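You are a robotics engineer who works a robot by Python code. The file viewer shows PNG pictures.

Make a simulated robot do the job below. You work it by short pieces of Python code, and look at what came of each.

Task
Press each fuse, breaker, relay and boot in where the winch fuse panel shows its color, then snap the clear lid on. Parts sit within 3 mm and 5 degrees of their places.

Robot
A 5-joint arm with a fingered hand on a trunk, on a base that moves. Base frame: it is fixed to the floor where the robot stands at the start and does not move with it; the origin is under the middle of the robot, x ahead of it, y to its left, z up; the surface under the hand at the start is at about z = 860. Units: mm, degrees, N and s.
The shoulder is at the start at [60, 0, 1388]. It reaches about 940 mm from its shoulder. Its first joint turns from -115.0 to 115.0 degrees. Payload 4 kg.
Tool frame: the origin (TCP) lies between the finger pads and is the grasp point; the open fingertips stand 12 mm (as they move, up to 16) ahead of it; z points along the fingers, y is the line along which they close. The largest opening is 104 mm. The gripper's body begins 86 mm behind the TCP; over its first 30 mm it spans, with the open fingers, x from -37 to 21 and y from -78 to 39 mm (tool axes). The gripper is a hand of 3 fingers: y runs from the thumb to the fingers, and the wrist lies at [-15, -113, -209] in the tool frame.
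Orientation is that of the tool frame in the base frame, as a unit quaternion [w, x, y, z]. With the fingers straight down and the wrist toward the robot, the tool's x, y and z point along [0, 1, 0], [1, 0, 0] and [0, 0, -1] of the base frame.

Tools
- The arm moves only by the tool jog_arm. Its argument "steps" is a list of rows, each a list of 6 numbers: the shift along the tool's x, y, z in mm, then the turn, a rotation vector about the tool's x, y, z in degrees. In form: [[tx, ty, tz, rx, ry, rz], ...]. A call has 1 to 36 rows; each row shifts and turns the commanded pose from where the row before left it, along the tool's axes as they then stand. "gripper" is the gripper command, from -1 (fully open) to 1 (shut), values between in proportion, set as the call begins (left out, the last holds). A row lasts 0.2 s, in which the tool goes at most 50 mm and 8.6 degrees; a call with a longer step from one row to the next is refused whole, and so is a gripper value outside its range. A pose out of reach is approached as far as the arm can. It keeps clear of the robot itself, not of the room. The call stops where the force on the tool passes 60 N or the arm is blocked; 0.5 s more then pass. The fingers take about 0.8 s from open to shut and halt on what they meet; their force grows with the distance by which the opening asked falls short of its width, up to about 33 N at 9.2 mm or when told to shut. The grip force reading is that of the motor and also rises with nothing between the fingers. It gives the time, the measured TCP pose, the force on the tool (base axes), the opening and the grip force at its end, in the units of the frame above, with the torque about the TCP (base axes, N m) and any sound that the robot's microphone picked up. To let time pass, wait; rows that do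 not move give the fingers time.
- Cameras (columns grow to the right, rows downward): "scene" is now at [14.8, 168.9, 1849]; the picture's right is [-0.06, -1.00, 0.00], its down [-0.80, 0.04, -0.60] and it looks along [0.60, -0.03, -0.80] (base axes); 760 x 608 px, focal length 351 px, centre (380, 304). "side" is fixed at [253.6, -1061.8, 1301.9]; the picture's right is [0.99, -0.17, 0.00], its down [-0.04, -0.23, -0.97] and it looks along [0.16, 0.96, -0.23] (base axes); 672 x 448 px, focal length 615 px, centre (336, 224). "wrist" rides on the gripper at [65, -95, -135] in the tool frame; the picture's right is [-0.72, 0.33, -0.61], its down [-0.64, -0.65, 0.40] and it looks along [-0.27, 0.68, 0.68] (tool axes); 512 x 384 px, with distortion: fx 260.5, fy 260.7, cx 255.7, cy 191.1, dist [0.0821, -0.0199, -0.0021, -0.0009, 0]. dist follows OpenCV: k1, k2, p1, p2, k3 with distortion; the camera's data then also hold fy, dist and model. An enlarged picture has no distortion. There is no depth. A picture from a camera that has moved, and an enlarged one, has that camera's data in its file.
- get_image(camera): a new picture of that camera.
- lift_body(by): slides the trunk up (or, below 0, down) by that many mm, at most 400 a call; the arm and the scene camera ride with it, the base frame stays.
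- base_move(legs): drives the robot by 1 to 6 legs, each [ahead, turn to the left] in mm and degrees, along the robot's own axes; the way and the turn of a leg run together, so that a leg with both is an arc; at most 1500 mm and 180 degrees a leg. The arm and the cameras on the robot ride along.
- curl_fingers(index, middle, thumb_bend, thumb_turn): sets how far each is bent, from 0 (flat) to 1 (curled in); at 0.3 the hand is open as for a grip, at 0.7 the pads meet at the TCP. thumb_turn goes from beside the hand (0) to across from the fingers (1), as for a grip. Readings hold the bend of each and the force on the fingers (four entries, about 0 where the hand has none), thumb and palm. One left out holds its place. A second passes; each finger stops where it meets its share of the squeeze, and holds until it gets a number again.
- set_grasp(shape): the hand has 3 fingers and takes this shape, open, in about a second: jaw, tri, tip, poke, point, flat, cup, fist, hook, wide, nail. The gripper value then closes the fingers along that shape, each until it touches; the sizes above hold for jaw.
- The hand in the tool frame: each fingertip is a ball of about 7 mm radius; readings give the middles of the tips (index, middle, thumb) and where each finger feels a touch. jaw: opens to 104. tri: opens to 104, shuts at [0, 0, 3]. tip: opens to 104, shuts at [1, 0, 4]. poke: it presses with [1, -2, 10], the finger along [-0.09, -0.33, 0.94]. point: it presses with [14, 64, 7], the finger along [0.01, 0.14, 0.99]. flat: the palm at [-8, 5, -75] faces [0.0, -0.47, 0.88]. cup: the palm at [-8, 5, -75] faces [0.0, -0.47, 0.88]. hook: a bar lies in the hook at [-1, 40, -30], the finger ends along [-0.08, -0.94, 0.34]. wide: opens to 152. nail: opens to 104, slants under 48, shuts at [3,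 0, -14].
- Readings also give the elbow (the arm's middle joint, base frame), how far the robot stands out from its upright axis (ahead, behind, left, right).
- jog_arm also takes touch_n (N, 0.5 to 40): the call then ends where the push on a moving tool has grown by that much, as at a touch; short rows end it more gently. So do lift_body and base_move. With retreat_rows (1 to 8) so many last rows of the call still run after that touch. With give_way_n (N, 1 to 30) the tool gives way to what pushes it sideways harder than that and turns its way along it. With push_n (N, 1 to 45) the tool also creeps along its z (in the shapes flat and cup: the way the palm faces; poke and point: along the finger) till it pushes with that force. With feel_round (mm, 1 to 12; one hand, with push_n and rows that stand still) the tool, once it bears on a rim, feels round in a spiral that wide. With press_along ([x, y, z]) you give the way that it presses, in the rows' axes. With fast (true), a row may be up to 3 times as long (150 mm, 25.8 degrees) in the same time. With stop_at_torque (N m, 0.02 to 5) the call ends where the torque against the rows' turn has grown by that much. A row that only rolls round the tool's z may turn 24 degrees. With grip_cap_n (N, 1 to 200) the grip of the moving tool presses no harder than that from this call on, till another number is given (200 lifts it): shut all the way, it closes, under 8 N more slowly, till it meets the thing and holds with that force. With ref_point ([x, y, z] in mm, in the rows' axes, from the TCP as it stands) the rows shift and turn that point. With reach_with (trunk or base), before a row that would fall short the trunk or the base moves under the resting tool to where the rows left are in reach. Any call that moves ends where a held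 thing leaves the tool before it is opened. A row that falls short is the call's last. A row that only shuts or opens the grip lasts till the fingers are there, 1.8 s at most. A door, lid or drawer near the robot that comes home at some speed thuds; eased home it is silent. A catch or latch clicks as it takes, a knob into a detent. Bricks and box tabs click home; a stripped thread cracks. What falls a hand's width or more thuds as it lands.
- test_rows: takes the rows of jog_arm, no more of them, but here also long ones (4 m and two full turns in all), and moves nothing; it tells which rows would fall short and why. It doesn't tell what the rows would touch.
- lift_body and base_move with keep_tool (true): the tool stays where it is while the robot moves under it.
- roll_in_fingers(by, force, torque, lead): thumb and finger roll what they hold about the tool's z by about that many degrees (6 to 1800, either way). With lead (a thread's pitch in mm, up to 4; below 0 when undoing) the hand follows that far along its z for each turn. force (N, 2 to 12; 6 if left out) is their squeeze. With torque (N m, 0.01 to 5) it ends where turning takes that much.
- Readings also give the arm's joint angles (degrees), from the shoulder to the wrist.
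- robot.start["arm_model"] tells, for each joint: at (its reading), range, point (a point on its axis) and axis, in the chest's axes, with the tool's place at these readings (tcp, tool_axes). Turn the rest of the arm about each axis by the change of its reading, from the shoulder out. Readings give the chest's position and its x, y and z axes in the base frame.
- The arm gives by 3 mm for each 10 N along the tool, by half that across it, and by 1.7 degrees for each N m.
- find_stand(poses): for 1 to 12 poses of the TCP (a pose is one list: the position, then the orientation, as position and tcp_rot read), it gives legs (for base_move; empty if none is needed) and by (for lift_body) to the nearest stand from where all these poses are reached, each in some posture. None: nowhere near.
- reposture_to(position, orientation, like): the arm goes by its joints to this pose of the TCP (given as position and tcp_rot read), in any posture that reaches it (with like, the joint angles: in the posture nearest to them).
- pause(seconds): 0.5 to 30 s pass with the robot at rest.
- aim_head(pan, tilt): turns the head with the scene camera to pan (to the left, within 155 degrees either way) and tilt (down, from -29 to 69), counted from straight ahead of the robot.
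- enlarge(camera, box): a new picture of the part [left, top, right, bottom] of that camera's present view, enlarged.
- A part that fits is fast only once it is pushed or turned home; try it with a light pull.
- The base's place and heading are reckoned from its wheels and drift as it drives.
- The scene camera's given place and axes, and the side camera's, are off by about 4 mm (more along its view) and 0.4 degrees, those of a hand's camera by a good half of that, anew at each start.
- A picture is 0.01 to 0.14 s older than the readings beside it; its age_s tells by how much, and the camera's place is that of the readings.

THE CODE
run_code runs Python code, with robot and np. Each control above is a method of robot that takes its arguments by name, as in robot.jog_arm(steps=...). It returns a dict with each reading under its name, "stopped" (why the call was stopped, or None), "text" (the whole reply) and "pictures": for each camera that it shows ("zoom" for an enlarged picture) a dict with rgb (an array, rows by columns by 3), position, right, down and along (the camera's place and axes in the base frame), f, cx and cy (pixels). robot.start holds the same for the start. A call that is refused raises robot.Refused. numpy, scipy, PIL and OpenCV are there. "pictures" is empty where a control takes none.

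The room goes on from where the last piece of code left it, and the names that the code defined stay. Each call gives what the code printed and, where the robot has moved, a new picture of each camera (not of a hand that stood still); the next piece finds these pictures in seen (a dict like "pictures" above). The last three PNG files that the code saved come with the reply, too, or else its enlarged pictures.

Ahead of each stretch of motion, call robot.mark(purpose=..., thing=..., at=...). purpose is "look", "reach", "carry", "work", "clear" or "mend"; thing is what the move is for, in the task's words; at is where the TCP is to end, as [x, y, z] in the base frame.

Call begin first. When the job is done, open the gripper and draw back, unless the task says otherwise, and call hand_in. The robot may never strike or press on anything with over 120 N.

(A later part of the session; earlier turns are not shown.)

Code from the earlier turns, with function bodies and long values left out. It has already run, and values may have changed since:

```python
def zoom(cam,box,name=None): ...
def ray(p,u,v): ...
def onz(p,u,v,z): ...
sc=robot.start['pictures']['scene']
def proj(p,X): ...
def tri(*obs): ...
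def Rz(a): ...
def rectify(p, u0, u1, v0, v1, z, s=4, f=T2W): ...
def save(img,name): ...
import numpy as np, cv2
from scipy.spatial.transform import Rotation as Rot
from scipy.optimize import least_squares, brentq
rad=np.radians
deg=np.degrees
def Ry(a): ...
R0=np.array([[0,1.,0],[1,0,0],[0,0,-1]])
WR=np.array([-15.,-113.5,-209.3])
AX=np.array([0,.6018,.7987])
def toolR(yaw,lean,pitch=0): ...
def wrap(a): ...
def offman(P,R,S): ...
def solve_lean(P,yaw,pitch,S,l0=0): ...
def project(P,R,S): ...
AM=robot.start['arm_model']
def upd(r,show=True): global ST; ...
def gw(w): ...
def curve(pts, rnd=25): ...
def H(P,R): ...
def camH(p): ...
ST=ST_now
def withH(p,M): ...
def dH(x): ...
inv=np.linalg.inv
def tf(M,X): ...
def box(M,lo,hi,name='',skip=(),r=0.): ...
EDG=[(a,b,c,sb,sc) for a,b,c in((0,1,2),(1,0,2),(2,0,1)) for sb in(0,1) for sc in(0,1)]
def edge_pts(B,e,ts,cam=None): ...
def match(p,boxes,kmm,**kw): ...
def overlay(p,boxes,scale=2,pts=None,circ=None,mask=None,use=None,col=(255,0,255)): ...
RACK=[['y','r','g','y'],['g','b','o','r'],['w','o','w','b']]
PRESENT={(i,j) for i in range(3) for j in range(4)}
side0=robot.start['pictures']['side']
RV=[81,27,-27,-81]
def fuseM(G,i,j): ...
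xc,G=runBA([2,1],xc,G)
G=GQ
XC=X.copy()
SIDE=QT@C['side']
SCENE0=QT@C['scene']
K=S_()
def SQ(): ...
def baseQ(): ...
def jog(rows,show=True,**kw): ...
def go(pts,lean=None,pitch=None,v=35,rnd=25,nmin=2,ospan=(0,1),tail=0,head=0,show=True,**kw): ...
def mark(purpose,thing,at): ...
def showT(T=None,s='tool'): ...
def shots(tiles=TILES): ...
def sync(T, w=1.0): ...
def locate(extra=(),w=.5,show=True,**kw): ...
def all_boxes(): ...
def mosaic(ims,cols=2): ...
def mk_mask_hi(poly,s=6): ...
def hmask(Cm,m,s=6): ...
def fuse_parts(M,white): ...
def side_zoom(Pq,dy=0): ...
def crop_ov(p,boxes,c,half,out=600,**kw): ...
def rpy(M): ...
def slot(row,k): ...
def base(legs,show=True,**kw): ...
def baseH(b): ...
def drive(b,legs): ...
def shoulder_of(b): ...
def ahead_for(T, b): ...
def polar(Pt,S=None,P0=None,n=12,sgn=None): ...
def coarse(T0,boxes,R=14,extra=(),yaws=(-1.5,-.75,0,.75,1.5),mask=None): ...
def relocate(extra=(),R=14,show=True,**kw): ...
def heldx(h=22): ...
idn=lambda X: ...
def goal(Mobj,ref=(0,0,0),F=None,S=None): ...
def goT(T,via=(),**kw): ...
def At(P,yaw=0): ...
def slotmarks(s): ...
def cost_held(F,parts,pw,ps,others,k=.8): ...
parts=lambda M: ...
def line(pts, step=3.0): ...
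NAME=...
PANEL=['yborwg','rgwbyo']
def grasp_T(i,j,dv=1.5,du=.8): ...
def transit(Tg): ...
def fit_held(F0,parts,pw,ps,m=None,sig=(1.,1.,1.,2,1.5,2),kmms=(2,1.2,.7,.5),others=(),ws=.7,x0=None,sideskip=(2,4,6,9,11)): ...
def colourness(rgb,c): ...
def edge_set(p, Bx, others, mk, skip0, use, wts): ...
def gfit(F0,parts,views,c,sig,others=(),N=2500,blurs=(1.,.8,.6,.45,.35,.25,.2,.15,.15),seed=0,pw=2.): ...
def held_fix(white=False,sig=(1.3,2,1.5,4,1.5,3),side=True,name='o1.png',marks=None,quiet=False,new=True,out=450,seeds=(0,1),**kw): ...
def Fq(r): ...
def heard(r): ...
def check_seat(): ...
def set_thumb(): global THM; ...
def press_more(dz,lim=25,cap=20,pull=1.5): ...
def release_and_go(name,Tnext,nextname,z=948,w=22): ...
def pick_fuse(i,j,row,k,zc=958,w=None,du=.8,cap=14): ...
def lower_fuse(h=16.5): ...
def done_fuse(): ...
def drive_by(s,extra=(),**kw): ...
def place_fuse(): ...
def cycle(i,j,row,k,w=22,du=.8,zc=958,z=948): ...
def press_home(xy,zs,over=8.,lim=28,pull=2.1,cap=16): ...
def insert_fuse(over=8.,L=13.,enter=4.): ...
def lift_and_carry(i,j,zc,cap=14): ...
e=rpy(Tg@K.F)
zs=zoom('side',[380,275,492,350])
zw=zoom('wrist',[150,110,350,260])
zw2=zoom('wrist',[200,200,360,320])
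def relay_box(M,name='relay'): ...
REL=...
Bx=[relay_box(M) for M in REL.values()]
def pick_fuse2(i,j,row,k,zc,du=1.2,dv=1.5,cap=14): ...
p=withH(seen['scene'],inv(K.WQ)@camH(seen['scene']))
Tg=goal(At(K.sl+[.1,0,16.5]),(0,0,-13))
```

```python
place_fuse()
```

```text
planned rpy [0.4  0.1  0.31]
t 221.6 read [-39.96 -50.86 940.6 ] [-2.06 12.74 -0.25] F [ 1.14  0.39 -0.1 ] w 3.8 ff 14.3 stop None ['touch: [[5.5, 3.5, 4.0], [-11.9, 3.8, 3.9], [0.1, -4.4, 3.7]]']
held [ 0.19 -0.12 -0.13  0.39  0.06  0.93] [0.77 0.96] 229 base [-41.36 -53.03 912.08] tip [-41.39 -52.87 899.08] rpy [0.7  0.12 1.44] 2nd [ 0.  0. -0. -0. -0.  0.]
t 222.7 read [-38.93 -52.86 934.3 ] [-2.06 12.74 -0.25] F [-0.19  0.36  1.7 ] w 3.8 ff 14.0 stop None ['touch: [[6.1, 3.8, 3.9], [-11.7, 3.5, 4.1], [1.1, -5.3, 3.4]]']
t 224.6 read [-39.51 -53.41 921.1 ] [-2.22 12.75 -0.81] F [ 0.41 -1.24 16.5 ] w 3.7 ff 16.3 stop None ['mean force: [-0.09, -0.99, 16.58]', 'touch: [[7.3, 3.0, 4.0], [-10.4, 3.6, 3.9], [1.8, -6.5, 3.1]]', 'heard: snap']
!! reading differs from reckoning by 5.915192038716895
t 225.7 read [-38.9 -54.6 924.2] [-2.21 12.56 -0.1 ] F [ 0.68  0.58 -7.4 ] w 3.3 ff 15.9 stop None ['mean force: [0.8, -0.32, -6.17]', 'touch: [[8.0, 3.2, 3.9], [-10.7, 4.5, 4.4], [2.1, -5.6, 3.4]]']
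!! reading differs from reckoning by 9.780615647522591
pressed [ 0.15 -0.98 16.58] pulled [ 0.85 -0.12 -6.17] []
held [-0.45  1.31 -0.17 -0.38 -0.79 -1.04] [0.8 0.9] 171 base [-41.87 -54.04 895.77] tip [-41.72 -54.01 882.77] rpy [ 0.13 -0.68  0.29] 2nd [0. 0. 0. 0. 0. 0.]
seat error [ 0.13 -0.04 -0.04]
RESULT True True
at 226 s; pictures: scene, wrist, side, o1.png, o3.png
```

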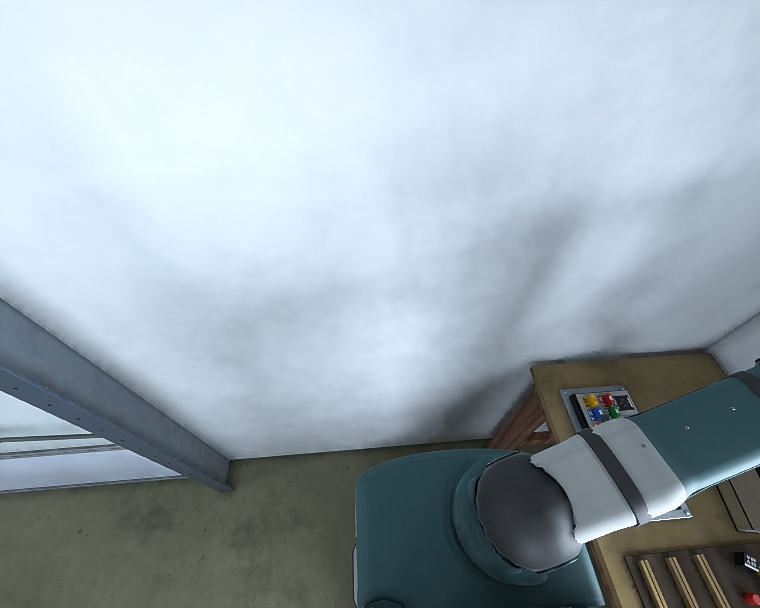

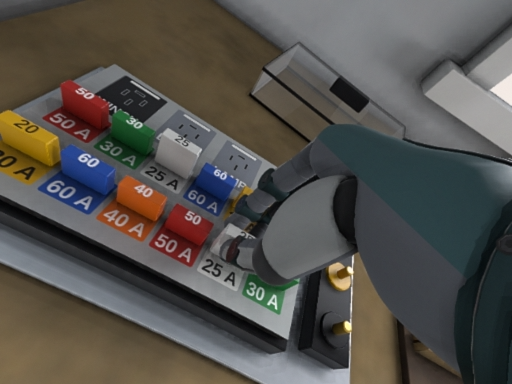

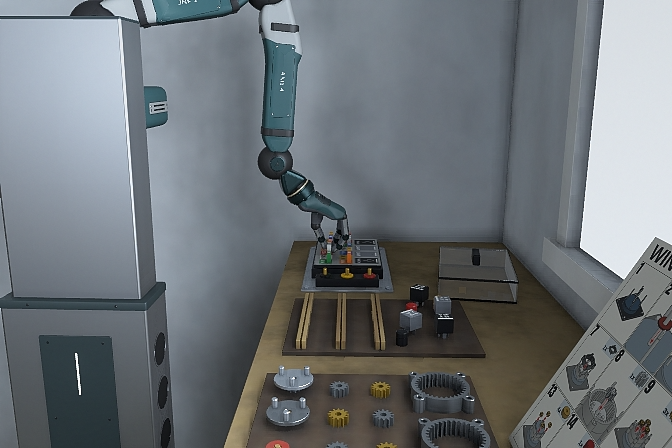

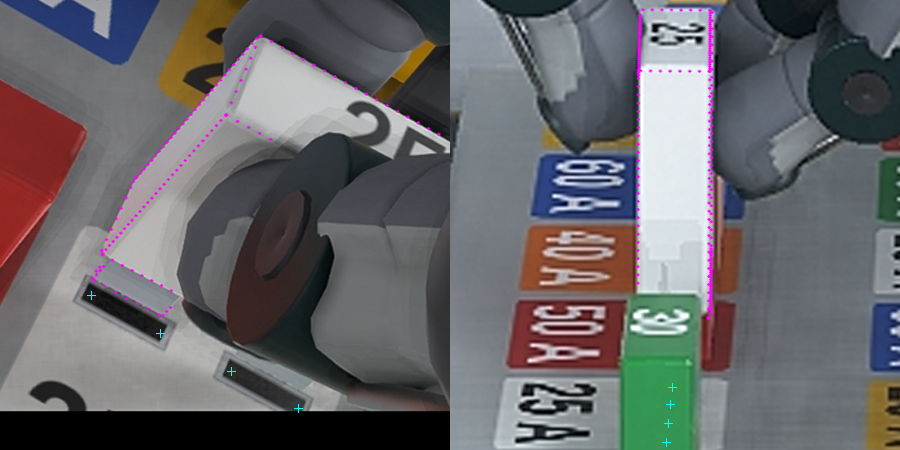

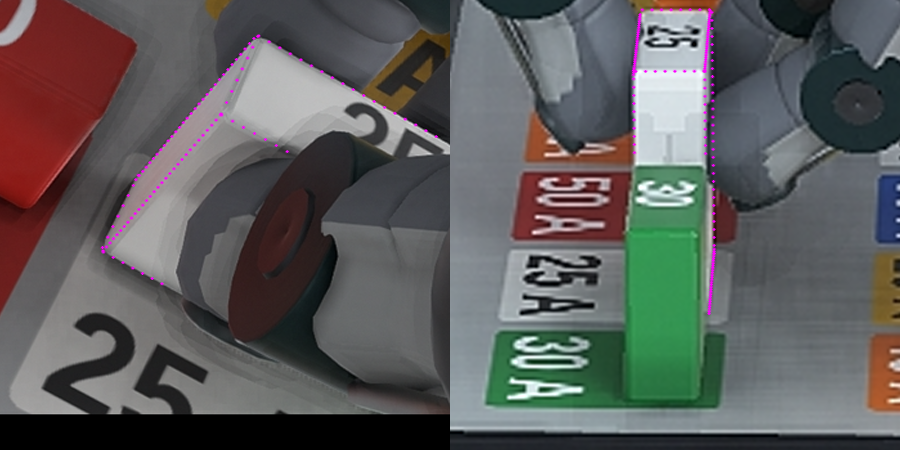

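```python
done_fuse()
sd=withH(side0,SIDE)
def trunk_pt(obs):
    return tri(*[(withH(side0,inv(baseH(b))@SIDE),u,v) for b,u,v in obs])
bA=(-488.15,-115.69,89.66);bB=(-484.33,-252.67,89.06);bC=(-490.87,-639.28,88.97);bD=(-489.27,-519.83,89.16)
print('collar front right',trunk_pt([(bA,183,264),(bB,165,284),(bD,111,340),(bC,76,377)]))
print('collar rear right',trunk_pt([(bA,163,277),(bB,141,297),(bD,73,368),(bC,26,418)]))
for nm,b,u,v in(('low front',bA,189,440),('low front',bB,172,440),('low rear R',bA,171,440),('low rear L',bA,58,440)):
    o,d=ray(withH(side0,inv(baseH(b))@SIDE),u,v);print(nm,[np.round(o+d*(x-o[0])/d[0]) for x in(-286,-250,-200,-150,-120)])
p=withH(sc,SCENE0)
print('card bottom',onz(p,553,337,862),onz(p,690,351,862),'top',tri((p,577,248),(sd,657,238)))
print('table edge',onz(p,225,407,860),onz(p,760,470,860),'legs',onz(p,310,462,0),onz(p,580,495,0))
print('sill',tri((p,408,253),(sd,543,238)),'gear tray',onz(sd,266,373,868),onz(sd,469,377,868))
lib=r'''
P1=np.array(AM['point'][1]);P3=np.array(AM['point'][3]);P5=np.array(AM['point'][5])
def _el(v): a=rad(.74);return deg(np.arctan2(v[2],v[0]*np.cos(a)+v[1]*np.sin(a)))
L1=np.linalg.norm(P3-P1);L2=np.linalg.norm(P5-P3);E1=_el(P3-P1);E2=_el(P5-P3);E3=_el(np.array(AM['axis'][6]))
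def er_of(T,S):
    R=T[:3,:3];W=T[:3,3]+R@WR;d=(W-S)[:2];az=np.arctan2(d[1],d[0]);Rl=Rz(-az)@R;a=Rl@AX;e=np.arctan2(a[2],a[0])
    M=(Ry(-e+np.arctan2(-AX[2],AX[1]))@R0).T@Rl;rv=Rot.from_matrix(M).as_rotvec()
    return deg(az),deg(e),deg(rv@AX/np.linalg.norm(AX))
def R_of(az,e,roll): return Rz(rad(az))@Ry(-rad(e)+np.arctan2(-AX[2],AX[1]))@R0@Rot.from_rotvec(rad(roll)*AX/np.linalg.norm(AX)).as_matrix()
def T_of(P,e,roll,S):
    w=R_of(0,e,roll)@WR;d=(P-S)[:2];r=np.hypot(*d);az=deg(np.arctan2(d[1],d[0])-np.arcsin(-w[1]/r));return H(P,R_of(az,e,roll))
def ik(T,b,zs=None):
    S=shoulder_of(b)
    if zs: S[2]=zs
    az,e,roll=er_of(T,S);W=T[:3,3]+T[:3,:3]@WR;r=np.hypot(*(W-S)[:2]);dz=W[2]-S[2];D_=np.hypot(r,dz)
    c=np.clip((D_*D_-L1*L1-L2*L2)/(2*L1*L2),-1,1);bend=deg(np.arccos(c));e1=deg(np.arctan2(dz,r)+np.arctan2(L2*np.sin(rad(bend)),L1+L2*c));e2=e1-bend
    return np.array([-wrap(az-b[2]),68.71+E1-e1,145.56+bend-(E1-E2),-71.26-(e-e2)+(E3-E2),roll,D_,offman(T[:3,3],T[:3,:3],S)])
def vs_for(T,uc,h=90.):
    b=np.array([uc,-300.,h]);W=T[:3,3]+T[:3,:3]@WR;a=(T[:3,:3]@AX)[:2];us=uc+60*np.cos(rad(h))
    return np.array([uc,W[1]+(us-W[0])*a[1]/a[0]-60*np.sin(rad(h)),h])
def relay_F(lean,turn=0):
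    # relay (origin: middle of its underside, x toward the stripe) in the tool frame
    R=toolR(turn,lean);tips=np.array([[6,19,4.3],[-11.2,19,4.],[.2,-20,2.5]])@R.T
    side=Rz(rad(turn))@[0,1,0];c=(tips[0]+tips[1])/2;hi=max(tips[:,2]);P=-side*(.7*c@side+.3*tips[2]@side)+Rz(rad(turn))@[.8,0,0]
    P[2]=min(25-5-hi,25-5.5);return inv(H(P,R))
def sock(k): return np.array([50.2,RV[k],G['pz']])
'''
exec(lib); open('lib16.py','w').write(lib)
print('ik now',ik(K.T,baseQ()),ST['joint angles'])
UC=-350
for nm,k,lean,turn in(('greyB',1,16,0),('greyB',1,19,0),('greyB',1,22,0),('blackB',0,-29,90),('blackB',0,-32,90),('greyA',2,8,0),('greyA',2,12,0),('blackA',3,-4,0),('blackA',3,0,0)):
    F=relay_F(lean,turn);Ta=REL[nm]@inv(F);Tb=At(sock(k))@inv(F);ba=vs_for(Ta,UC) if nm!='blackA' else vs_for(Ta,-215,15);bb=vs_for(Tb,UC)
    print(nm,lean,'pick',ba,ik(Ta,ba,1288),'\n      place',bb,ik(Tb,bb,1288))
```

```text
collar front right (array([ -39.95, -129.83,  908.42]), array([2.21, 0.45, 0.97, 0.9 ]))
collar rear right (array([-155.5 , -123.67,  918.81]), array([3.46, 4.53, 1.  , 2.07]))
low front [array([-286., -195.,  637.]), array([-250., -184.,  614.]), array([-200., -170.,  582.]), array([-150., -155.,  550.]), array([-120., -146.,  530.])]
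low front [array([-286., -206.,  727.]), array([-250., -194.,  703.]), array([-200., -177.,  671.]), array([-150., -161.,  638.]), array([-120., -150.,  619.])]
low rear R [array([-286., -161.,  637.]), array([-250., -149.,  614.]), array([-200., -133.,  581.]), array([-150., -116.,  549.]), array([-120., -107.,  530.])]
low rear L [array([-286.,   55.,  632.]), array([-250.,   74.,  609.]), array([-200.,  101.,  576.]), array([-150.,  128.,  544.]), array([-120.,  144.,  524.])]
card bottom [ 208.3  -748.42  862.  ] [  207.43 -1171.62   862.  ] top (array([ 353.34, -741.47, 1123.2 ]), array([0.7, 0.7]))
table edge [-146.96  229.02  860.  ] [ -139.11 -1212.18   860.  ] legs [-90.8  134.43   0.  ] [  -78.09 -1151.48     0.  ]
sill (array([ 388.4 , -250.2 , 1000.49]), array([5.71, 5.71])) gear tray [-121.08 -582.12  868.  ] [ 182.59 -586.34  868.  ]
ik now [ 75.18  68.07 116.59 -43.66  20.33 428.45   0.06] [75.1, 67.9, 0.0, 116.7, 0.0, -43.6, 20.3]
greyB 16 pick [-350.   -141.58   90.  ] [ 123.91   98.97   12.3   108.59 -154.52  730.61    0.  ] 
      place [-350.  -209.6   90. ] [ 69.91  51.78 131.59 -43.22  25.48 352.94  -0.  ]
greyB 19 pick [-350.   -177.26   90.  ] [ 120.63   99.6    12.3   109.07 -150.22  717.06    0.  ] 
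      place [-350.   -239.08   90.  ] [ 66.63  52.62 130.04 -43.62  29.78 361.07   0.  ]
greyB 22 pick [-350.   -208.57   90.  ] [ 117.56  100.19   12.3   109.74 -146.12  707.83    0.  ] 
      place [-350.   -267.99   90.  ] [ 63.56  53.58 128.28 -44.08  33.88 370.18   0.  ]
blackB -29 pick [-350.   -184.86   90.  ] [119.76  61.96 100.5  -28.14 -42.65 501.32   0.  ] 
      place [-350.   -571.22   90.  ] [ 32.76  69.96  74.05  -9.7  -42.65 599.09   0.  ]
blackB -32 pick [-350.  -152.9   90. ] [122.12  63.55  97.59 -28.5  -46.08 513.48   0.  ] 
      place [-350.   -516.24   90.  ] [ 35.12  65.11  87.66 -20.13 -46.08 552.46  -0.  ]
greyA 8 pick [-350.   -484.94   90.  ] [  79.53   85.01   40.64   92.09 -166.85  676.73    0.  ] 
      place [-350.   -182.85   90.  ] [ 79.53  50.1  134.61 -42.44  13.15 336.95   0.  ]
greyA 12 pick [-350.   -528.88   90.  ] [  74.57   90.81   29.28   98.54 -160.55  690.31    0.  ] 
      place [-350.   -223.56   90.  ] [ 74.57  50.84 133.32 -42.78  19.45 343.83   0.  ]
blackA -4 pick [-215.   -648.93   15.  ] [-35.41  69.26  74.65  73.27 173.37 597.2   -0.  ] 
      place [-350.   -112.74   90.  ] [ 95.29  49.16 135.64 -41.97  -6.63 331.49   0.  ]
blackA 0 pick [-215.  -715.7   15. ] [ -40.7    77.49   56.     83.51 -180.    647.84    0.  ] 
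      place [-350.   -154.24   90.  ] [ 90.    49.26 135.79 -42.04   0.   330.68  -0.  ]
at 226 s; pictures: none, as the robot has not moved
```

```python
p0=K.T[:3,3].copy();mark('clear',K.nm,p0+[-25,-7,60])
go([p0+[0,0,40],p0+[-25,-7,60]],head=1,v=30,rnd=14,gripper=gw(20))
mark('look','black relay',K.T[:3,3])
r=upd(robot.aim_head(pan=140,tilt=58),show=False)
p=robot.get_image(camera='scene')['pictures']['scene'];pq=withH(p,inv(K.WQ)@camH(p));im=p['rgb'].copy()
a=np.linspace(0,2*np.pi,120)
for c in([-484,-835],[-216,-737]):
    for q in proj(pq,np.c_[c[0]+335*np.cos(a),c[1]+335*np.sin(a),0*a]): cv2.circle(im,(int(q[0]),int(q[1])),1,(255,0,255),-1)
save(im,'o1.png')
```

```text
t 228.6 read [-65.18 -59.5  984.4 ] [-2.08 12.54 -0.53] F [-0.   -0.41  0.1 ] w 19.1 ff 0.0 stop None []
at 231 s; pictures: scene, wrist, side, o1.png
```

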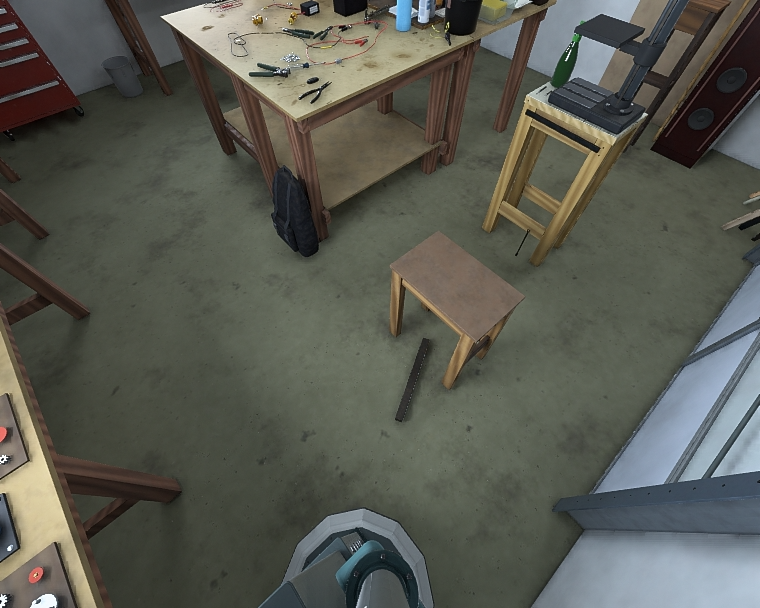

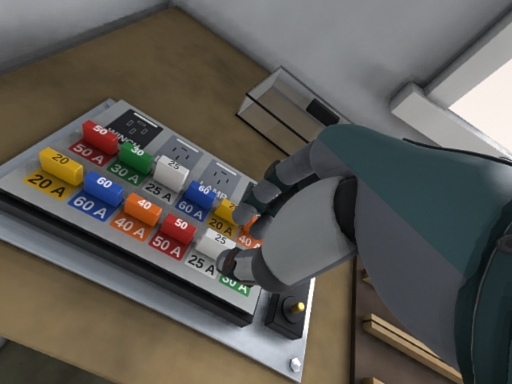

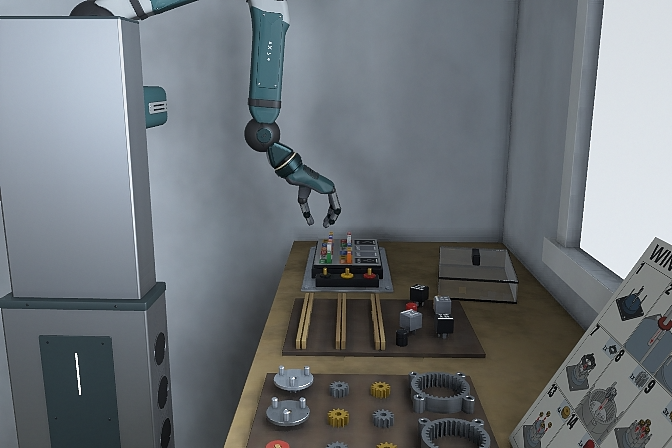

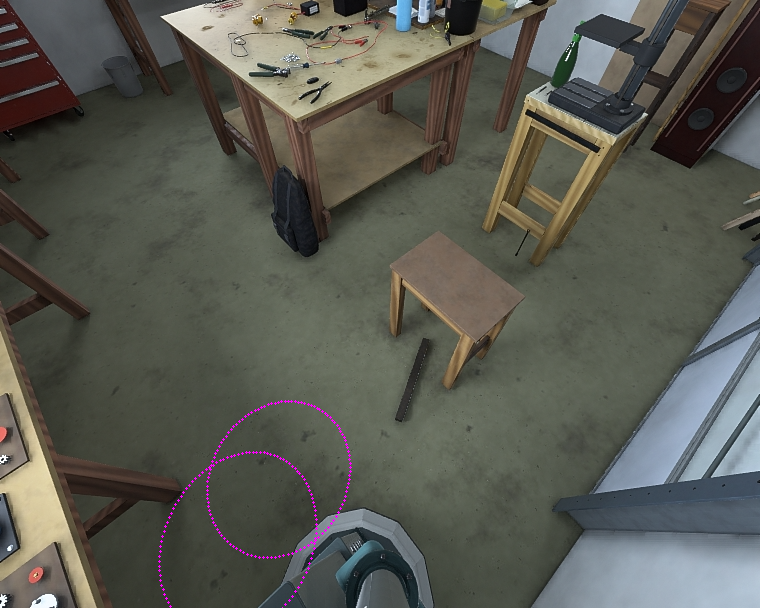

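```python
zl=zoom('scene',[40,430,220,574]);zl=withH(zl,inv(K.WQ)@camH(zl));save(zl['rgb'],'o1.png')
print('leg foot',[onz(pq,u,v,0) for u,v in[(177,478),(183,488),(177,501)]],'edge',onz(pq,0,345,860),onz(pq,100,600,860))
pr=withH(pq,inv(baseH(baseQ()))@camH(pq))
for z in(100,200): print([ (np.round(onz(pr,u,v,z)[:2]).tolist(),round(float(np.hypot(*onz(pr,u,v,z)[:2])))) for u,v in[(283,583),(298,543),(328,516),(365,508),(397,523),(421,556),(433,600)]])
lib=r'''
def plan2(pts,e=None,roll=None,v=40,rnd=25,ospan=(0,1),w=7.,T=None,S=None,nmin=2):
    T=K.T if T is None else T;S=SQ() if S is None else S
    P=T[:3,3];Tp=H(P,project(P,T[:3,:3],S));_,e0,r0=er_of(Tp,S);e=e0 if e is None else e;roll=r0 if roll is None else roll
    C=curve([P]+list(pts),rnd);s=np.r_[0,np.cumsum(np.linalg.norm(np.diff(C,axis=0),axis=1))]+np.arange(len(C))*1e-9
    ts=np.linspace(0,1,161);Ts=[]
    for t in ts:
        f=np.clip((t-ospan[0])/(ospan[1]-ospan[0]),0,1);f=.6*f+.4*(3*f*f-2*f**3)
        Ts.append(T_of(np.array([np.interp(t*s[-1],s,C[:,k]) for k in range(3)]),e0+f*(e-e0),r0+f*(roll-r0),S))
    c=np.r_[0,np.cumsum([max(np.linalg.norm(b[:3,3]-a[:3,3])/v,np.linalg.norm(rpy(inv(a)@b))/w) for a,b in zip(Ts[:-1],Ts[1:])])]
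    n=max(nmin,int(np.ceil(c[-1]))+2);sp=np.minimum(np.minimum(np.arange(n)+1.,np.arange(n)[::-1]+1.)/3,1);cu=np.r_[0,np.cumsum(sp)]/sp.sum()*c[-1];poses=[]
    for t in np.interp(cu,c,ts):
        f=np.clip((t-ospan[0])/(ospan[1]-ospan[0]),0,1);f=.6*f+.4*(3*f*f-2*f**3)
        poses.append(T_of(np.array([np.interp(t*s[-1],s,C[:,k]) for k in range(3)]),e0+f*(e-e0),r0+f*(roll-r0),S))
    rows=[];Rr=T[:3,:3].copy()
    for a,b in zip(poses[:-1],poses[1:]):
        dR=a[:3,:3].T@b[:3,:3];rows.append([round(float(x),4) for x in np.r_[Rr.T@(b[:3,3]-a[:3,3]),deg(Rot.from_matrix(dR).as_rotvec())]]);Rr=Rr@dR
    K.poses=poses;return rows
def rows_to(Tg,via=(),**kw):
    S=kw.get('S',None);S=SQ() if S is None else S;_,e,r=er_of(Tg,S);return plan2(list(via)+[Tg[:3,3]],e,r,**kw)
def tested(rows):
    t=robot.test_rows(steps=rows)['text'];return t.split('\n')[0]
def jrange(b=None):
    q=np.array([ik(T,baseQ() if b is None else b) for T in K.poses]);return np.c_[q.min(0),q.max(0)].T
def rel(Tg,b1,b0=None): return baseH(baseQ() if b0 is None else b0)@inv(baseH(b1))@Tg
'''
exec(lib); open('lib17.py','w').write(lib)
locate(kmms=(2.5,1.2,.6))
F=relay_F(6,0);Ta=REL['blackA']@At([0,0,0],-8)@inv(F)
for uc,h in((-200,20),(-215,20),(-230,30)):
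    ba=vs_for(Ta,uc,h);print(ba,[ik(Ta,ba,zs) for zs in(1388,1340)])
```

```text
leg foot [array([ -101.03, -1129.65,     0.  ]), array([ -104.38, -1071.14,     0.  ]), array([  -60.82, -1038.84,     0.  ])] edge [ -127.19 -1481.07   860.  ] [-156.28 -652.87  860.  ]
[([-207.0, -197.0], 286), ([-279.0, -81.0], 290), ([-277.0, 69.0], 286), ([-199.0, 207.0], 287), ([-70.0, 276.0], 285), ([78.0, 276.0], 286), ([207.0, 216.0], 299)]
[([-202.0, -173.0], 266), ([-269.0, -64.0], 277), ([-268.0, 77.0], 279), ([-194.0, 208.0], 284), ([-72.0, 273.0], 282), ([67.0, 272.0], 280), ([188.0, 216.0], 287)]
fix [-0.62  0.31  0.45 -0.02 -0.    0.06] (1540, 0.095, 0.82)
tool [-64.96 -60.15 983.8 ] [-2.21 12.65 -0.2 ]
[-200.   -688.21   20.  ] [array([ -35.6 ,   88.77,   52.33,   76.31, -170.09,  655.82,    0.  ]), array([ -35.6 ,   80.57,   60.71,   76.13, -170.09,  636.61,    0.  ])]
[-215.   -710.12   20.  ] [array([ -35.6 ,   94.91,   38.45,   84.05, -170.09,  679.87,    0.  ]), array([ -35.6 ,   85.43,   49.58,   82.4 , -170.09,  661.36,    0.  ])]
[-230.   -747.96   30.  ] [array([ -25.6 ,  107.13,   12.3 ,   97.99, -170.09,  711.28,    0.  ]), array([ -25.6 ,   96.94,   25.11,   95.37, -170.09,  693.61,    0.  ])]
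at 231 s; pictures: o1.png
```

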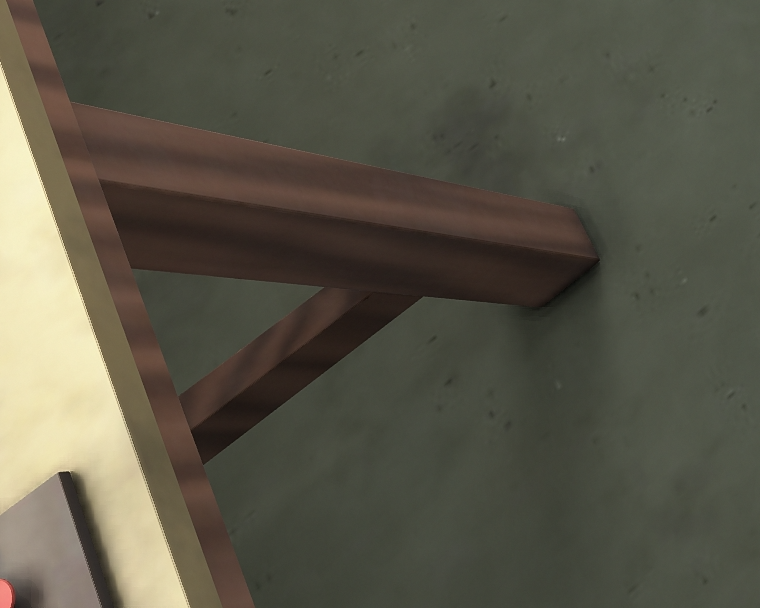

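```python
lib=r'''
def legs_via(b0,b1):
    # straight, turn on the spot, straight
    d0=np.array([np.cos(rad(b0[2])),np.sin(rad(b0[2]))]);d1=np.array([np.cos(rad(b1[2])),np.sin(rad(b1[2]))])
    s=np.linalg.solve(np.c_[d0,d1],b1[:2]-b0[:2]);return [[float(s[0]),0],[0,float(wrap(b1[2]-b0[2]))],[float(s[1]),0]]
HANDPTS=np.array([[6,27,4,8],[-11,27,4,8],[0,-28,4,12],[6,41,-3,9],[-11,41,-3,9],[8,54,-28,10],[-14,54,-28,10],[10,36,-84,12],[-18,36,-84,12],[0,-38,-14,10],[0,-44,-53,13],[65,-95,-135,25],[-8,-20,-110,35],[-15,-113,-209,45],[0,0,25,22]],float)
def card_clear(Ts):
    o=np.array([208,862.]);d=np.array([365,1123.])-o;L=np.linalg.norm(d);d/=L;m=1e9
    for T in Ts:
        X=tf(T,HANDPTS[:,:3]);t=np.clip((X[:,[0,2]]-o)@d,0,L);e=X[:,[0,2]]-o-np.outer(t,d);dv=np.maximum(X[:,1]+735,0)
        m=min(m,(np.sqrt((e**2).sum(1)+dv**2)-HANDPTS[:,3]).min())
    return m
def lowest(Ts): return min((tf(T,HANDPTS[:-1,:3])[:,2]-HANDPTS[:-1,3]).min() for T in Ts)
def wall_clear(Ts): return 240-max((tf(T,HANDPTS[:,:3])[:,1]+HANDPTS[:,3]).max() for T in Ts)
def ride(legs,T=None,b0=None):
    T=K.T if T is None else T;b=baseQ() if b0 is None else b0;Tr=inv(baseH(b))@T;out=[]
    for s,t in legs:
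        for f in np.linspace(0,1,12): out.append(baseH(drive(b,[[s*f,t*f]]))@Tr)
        b=drive(b,[[s,t]])
    return out,b
def drive_legs(legs,reloc=True,extra=(),R=20,**kw):
    r=base([[float(a),float(b)] for a,b in legs],show=False)
    print('base',baseQ(),r['stopped'],heard(r),[l for l in r['text'].split('\n') if 'short' in l or 'bump' in l]);showT()
    assert not r['stopped'] and 'cut short' not in r['text'],r['text']
    if reloc: relocate(extra,R=R,**kw);print('base',baseQ())
'''
exec(lib); open('lib18.py','w').write(lib)
ba=vs_for(Ta,-200,20);legs=legs_via(baseQ(),ba);print(ba,legs)
Ts,b1=ride(legs);print('ride: card',card_clear(Ts),'wall',wall_clear(Ts),Ts[-1][:3,3])
Th=Ta.copy();Th[2,3]=950;S1=shoulder_of(b1)
rows=rows_to(Th,via=[[150,-760,990],[150,-450,985]],T=Ts[-1],S=S1,rnd=120,ospan=(0,.85));print(len(rows),card_clear(K.poses),lowest(K.poses));print(jrange(b1))
print(tested(rows))
```

```text
[-200.   -688.21   20.  ] [[-543.2258793803264, 0], [0, -68.99010395050648], [312.3527369460798, 0]]
ride: card 91.25236404275124 wall 237.6411098476507 [  129.22 -1010.59   983.8 ]
48 56.61062495634431 934.0219124185269
[[ -35.6    48.92   61.21  -44.08 -170.09  332.17   -0.  ]
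 [  74.94   80.03  135.51   76.17   20.46  635.36    0.  ]]
Traceback (most recent call last):
  File "code63", line 33, in <module>
    print(tested(rows))
          ~~~~~~^^^^^^
Refused: the rows must be a list of 1 to 36 entries
at 231 s; pictures: none, as the robot has not moved
```

```python
rows=rows_to(Th,via=[[150,-760,990],[150,-450,985]],T=Ts[-1],S=S1,rnd=120,ospan=(0,.85),w=9.8,v=55);print(len(rows),tested(rows))
mark('reach','black relay',Ta[:3,3])
upd(robot.aim_head(pan=-45,tilt=55),show=False)
drive_legs(legs,reloc=False)
```

```text
35 every row is in reach
base [-195.06 -679.11   19.18] None [] []
tool [  127.66 -1006.83   983.6 ] [-72.28  12.98  -0.2 ]
at 242 s; pictures: scene, wrist, side
```

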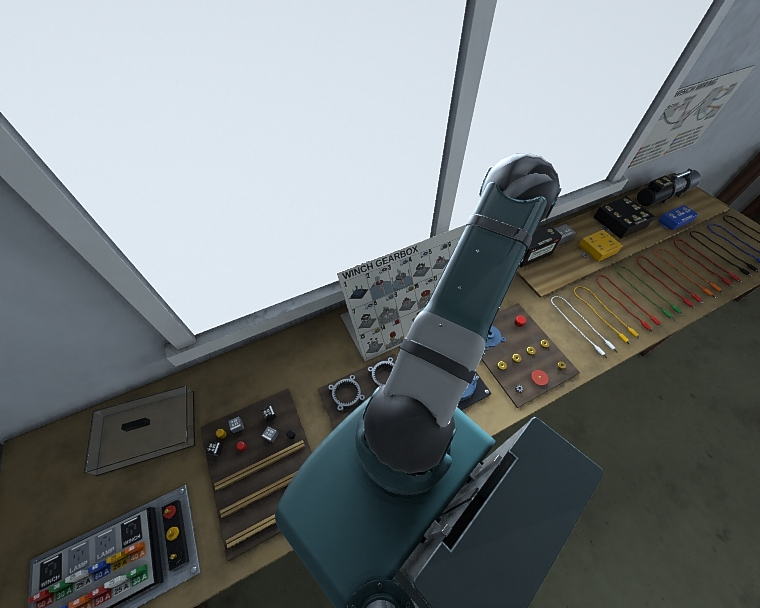

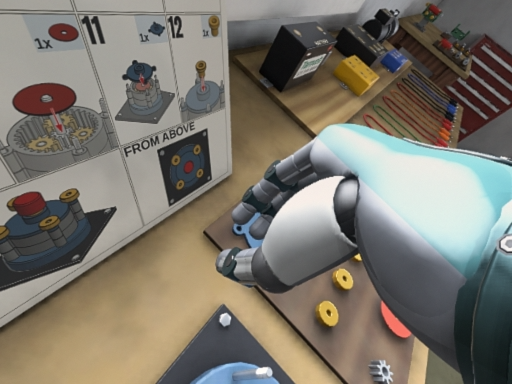

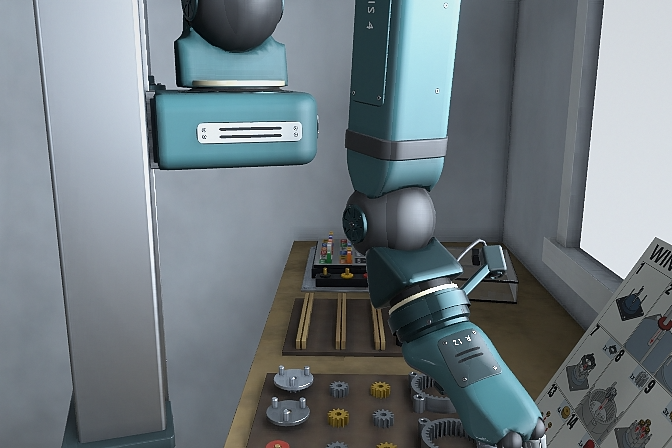

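```python
lib=r'''
def fit_scene(tiles,kmms=(12,7,4,2,1)):
    global XC
    ims=[zoom('scene',t) for t in tiles];M0=inv(K.WQ)@camH(ims[0])@dH(xc[:6]);x=np.zeros(6);sig=np.array([12,12,3,.25,.25,.8]);boxes=all_boxes()
    TT=lambda x:H(M0[:3,3]+x[:3],Rot.from_rotvec(rad(x[3:])).as_matrix()@M0[:3,:3])
    for kmm in kmms:
        Cm=TT(x);Xs=[];qs=[];ns=[]
        for p in ims:
            for i,j,ts,q,n,s in match(withH(p,Cm),boxes,kmm,step=4.,use=(lambda s:s in('tray','plate','studblock','face')) if kmm>5 else None):
                Xs.append(edge_pts(boxes[i],EDG[j],ts,Cm[:3,3]));qs.append((q-[p['cx'],p['cy']])/p['f']);ns.append(n)
        Xs=np.concatenate(Xs);qs=np.concatenate(qs);ns=np.concatenate(ns)
        def e_(x):
            Y=tf(inv(TT(x)),Xs);return ((Y[:,:2]/Y[:,2:]-qs)*ns).sum(1)*Y[:,2]
        def f(x):
            e=e_(x);sc_=kmm*.25;return np.r_[np.sign(e)*sc_*np.sqrt(np.log1p((e/sc_)**2))/.7,x/sig]
        x=least_squares(f,x).x
    e=e_(x);print('scene fix',x,len(e),np.median(np.abs(e)));return [withH(p,TT(x)) for p in ims],M0,TT(x)
'''
exec(lib); open('lib19.py','w').write(lib)
SI,M0,M1=fit_scene([[190,380,317,481],[190,465,317,566],[95,480,222,581],[20,507,147,608],[75,378,202,479]])
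Bx=[relay_box(M) for M in REL.values()]
save(mosaic([overlay(p,all_boxes()+Bx,scale=1) for p in SI[:4]]),'o1.png')
save(rectify(SI[0],70,220,-510,-250,904.3,5,lambda X:X),'o2.png');save(rectify(SI[4],160,430,-290,40,904,3.5,lambda X:X),'o3.png')
```

```text
scene fix [ 11.16 -26.9    2.21   0.65   0.14   1.15] 1461 0.4746427756912094
at 242 s; pictures: o1.png, o2.png, o3.png
```

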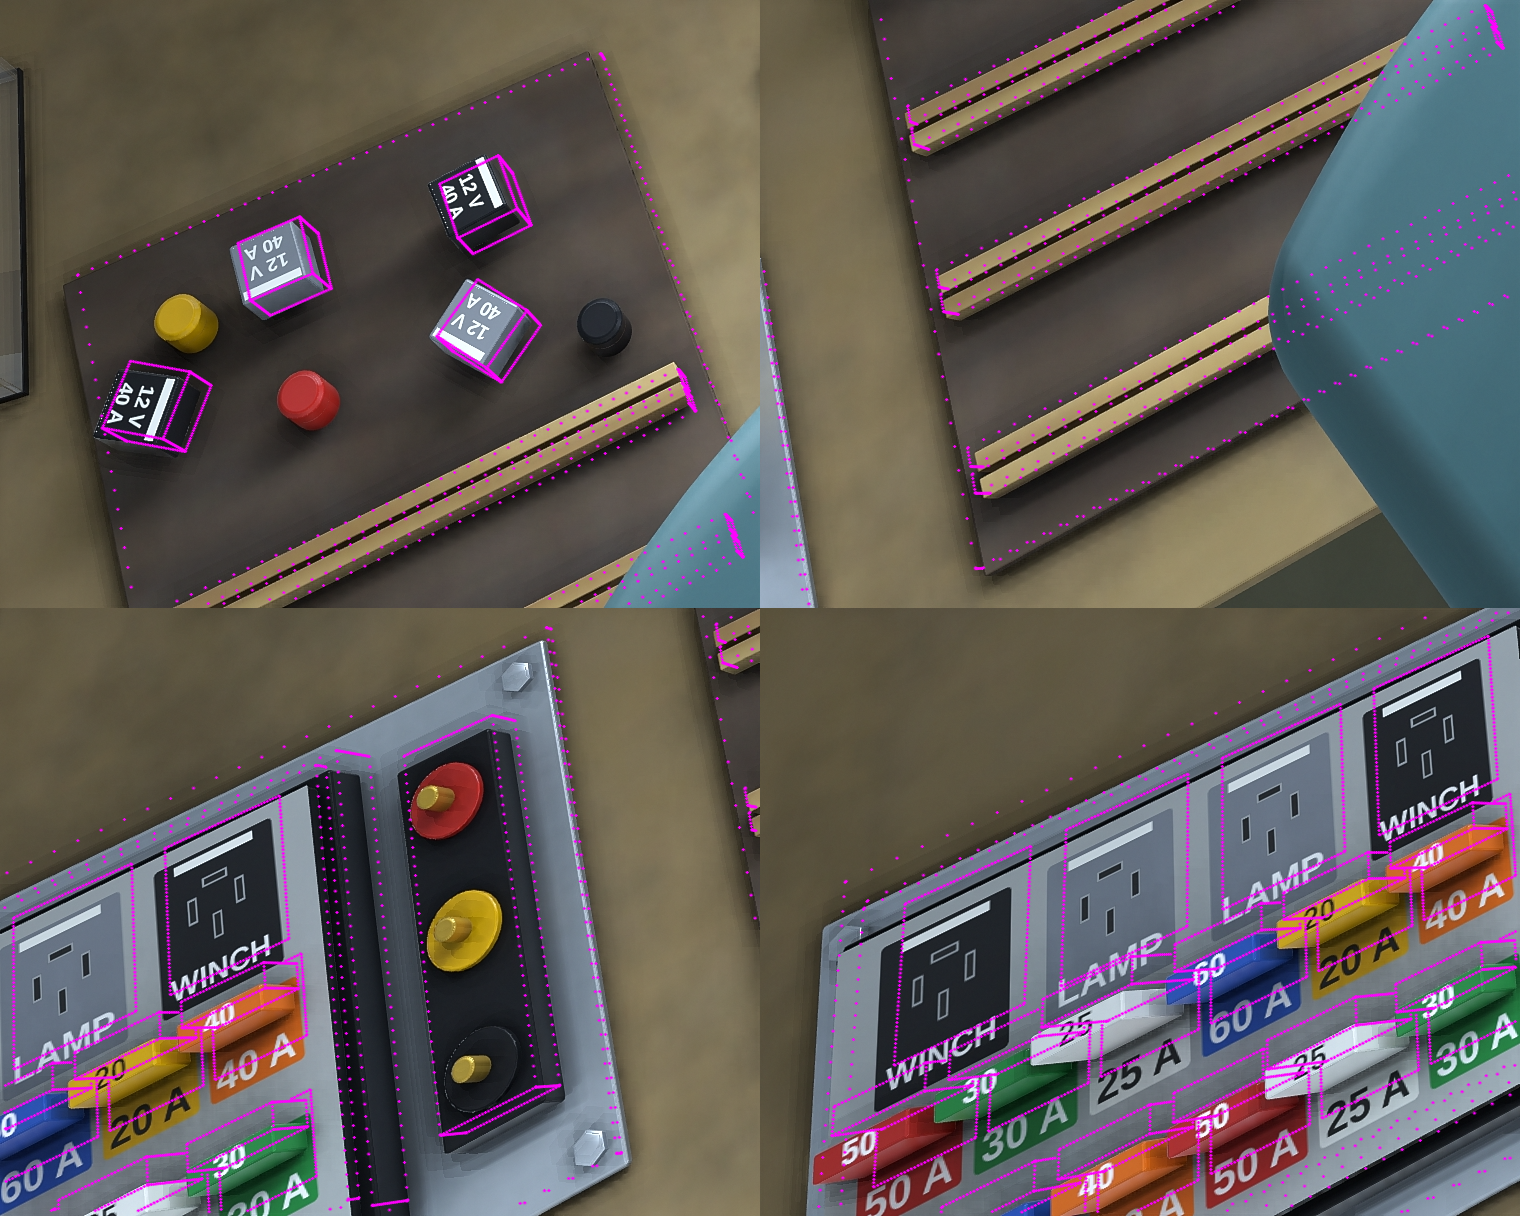

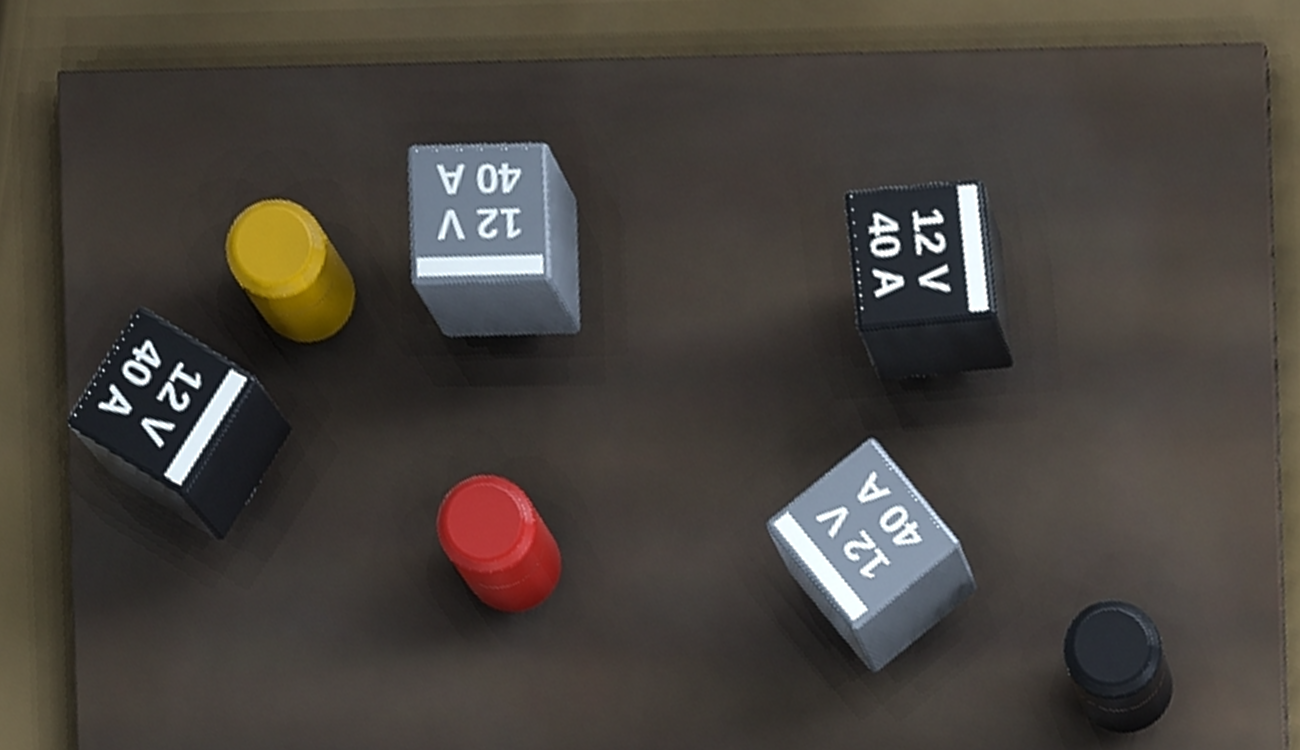

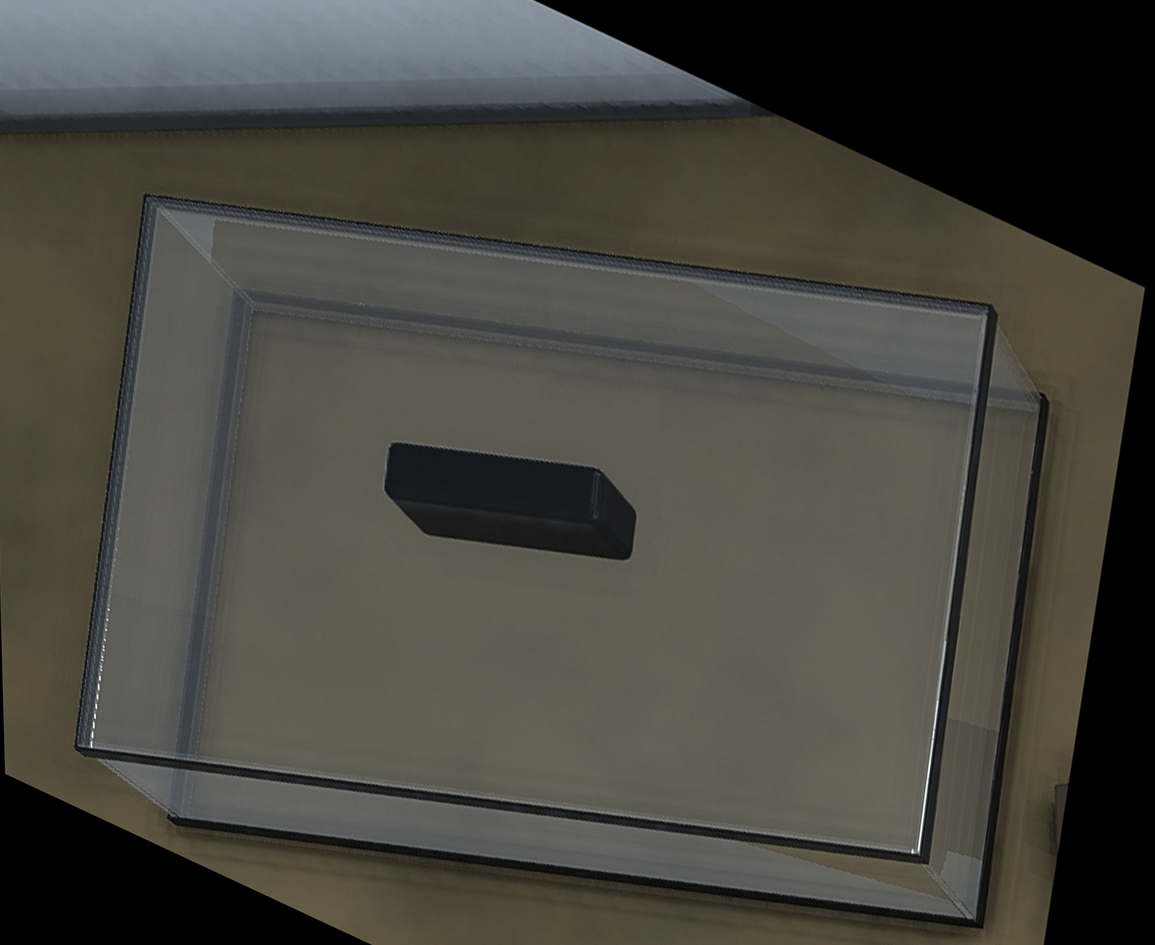

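```python
lib=r'''
def fit_scene(ims,pts=None,kmms=(3,2,1,.8),Minit=None):
    M0=inv(K.WQ)@camH(ims[0].get('raw',ims[0]))@dH(xc[:6]);x=np.zeros(6);sig=np.array([20,20,3,.25,.25,1.5]);boxes=all_boxes()
    TT=lambda x:H(M0[:3,3]+x[:3],Rot.from_rotvec(rad(x[3:])).as_matrix()@M0[:3,:3])
    if pts: x=least_squares(lambda x:np.r_[np.concatenate([(proj(withH(ims[k],TT(x)),X)[0]-[u,v])/1.5 for k,u,v,X in pts]),x/sig],x).x
    for kmm in kmms:
        Cm=TT(x);Xs=[];qs=[];ns=[]
        for p in ims:
            for i,j,ts,q,n,s in match(withH(p,Cm),boxes,kmm,step=4.):
                Xs.append(edge_pts(boxes[i],EDG[j],ts,Cm[:3,3]));qs.append((q-[p['cx'],p['cy']])/p['f']);ns.append(n)
        Xs=np.concatenate(Xs);qs=np.concatenate(qs);ns=np.concatenate(ns)
        def e_(x):
            Y=tf(inv(TT(x)),Xs);return ((Y[:,:2]/Y[:,2:]-qs)*ns).sum(1)*Y[:,2]
        def f(x):
            e=e_(x);sc_=kmm*.25;return np.r_[np.sign(e)*sc_*np.sqrt(np.log1p((e/sc_)**2))/.7,x/sig]
        x=least_squares(f,x).x
    e=e_(x);print('scene fix',x,len(e),np.median(np.abs(e)));return [withH(p,TT(x)) for p in ims],M0,TT(x),x
'''
exec(lib); open('lib19.py','w').write(lib)
raw=[zoom('scene',t) for t in [[190,380,317,481],[190,465,317,566],[95,480,222,581],[20,507,147,608],[75,378,202,479]]]
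tz=G['tz'];pts=[(0,64,286,[G['tu1'],G['tv1'],tz]),(0,591,52,[G['tu1'],G['tv0'],tz]),(1,225,575,[G['tu0'],G['tv1'],tz]),(2,543,34,[98,G['plv0'],864]),(2,630,552,[-98,G['plv0'],864]),(3,66,320,[98,G['plv1'],864])]
SI,M0,M1,x=fit_scene(raw,pts)
save(mosaic([overlay(p,all_boxes()+Bx,scale=1) for p in SI[:4]]),'o1.png')
save(rectify(SI[0],70,220,-510,-250,890,5,lambda X:X),'o2.png');save(rectify(SI[4],160,430,-290,40,904,3.5,lambda X:X),'o3.png')
```

```text
scene fix [ 3.55 -6.03 -0.02 -0.05  0.01 -0.55] 2368 0.0864773410873475
at 242 s; pictures: o1.png, o2.png, o3.png
```

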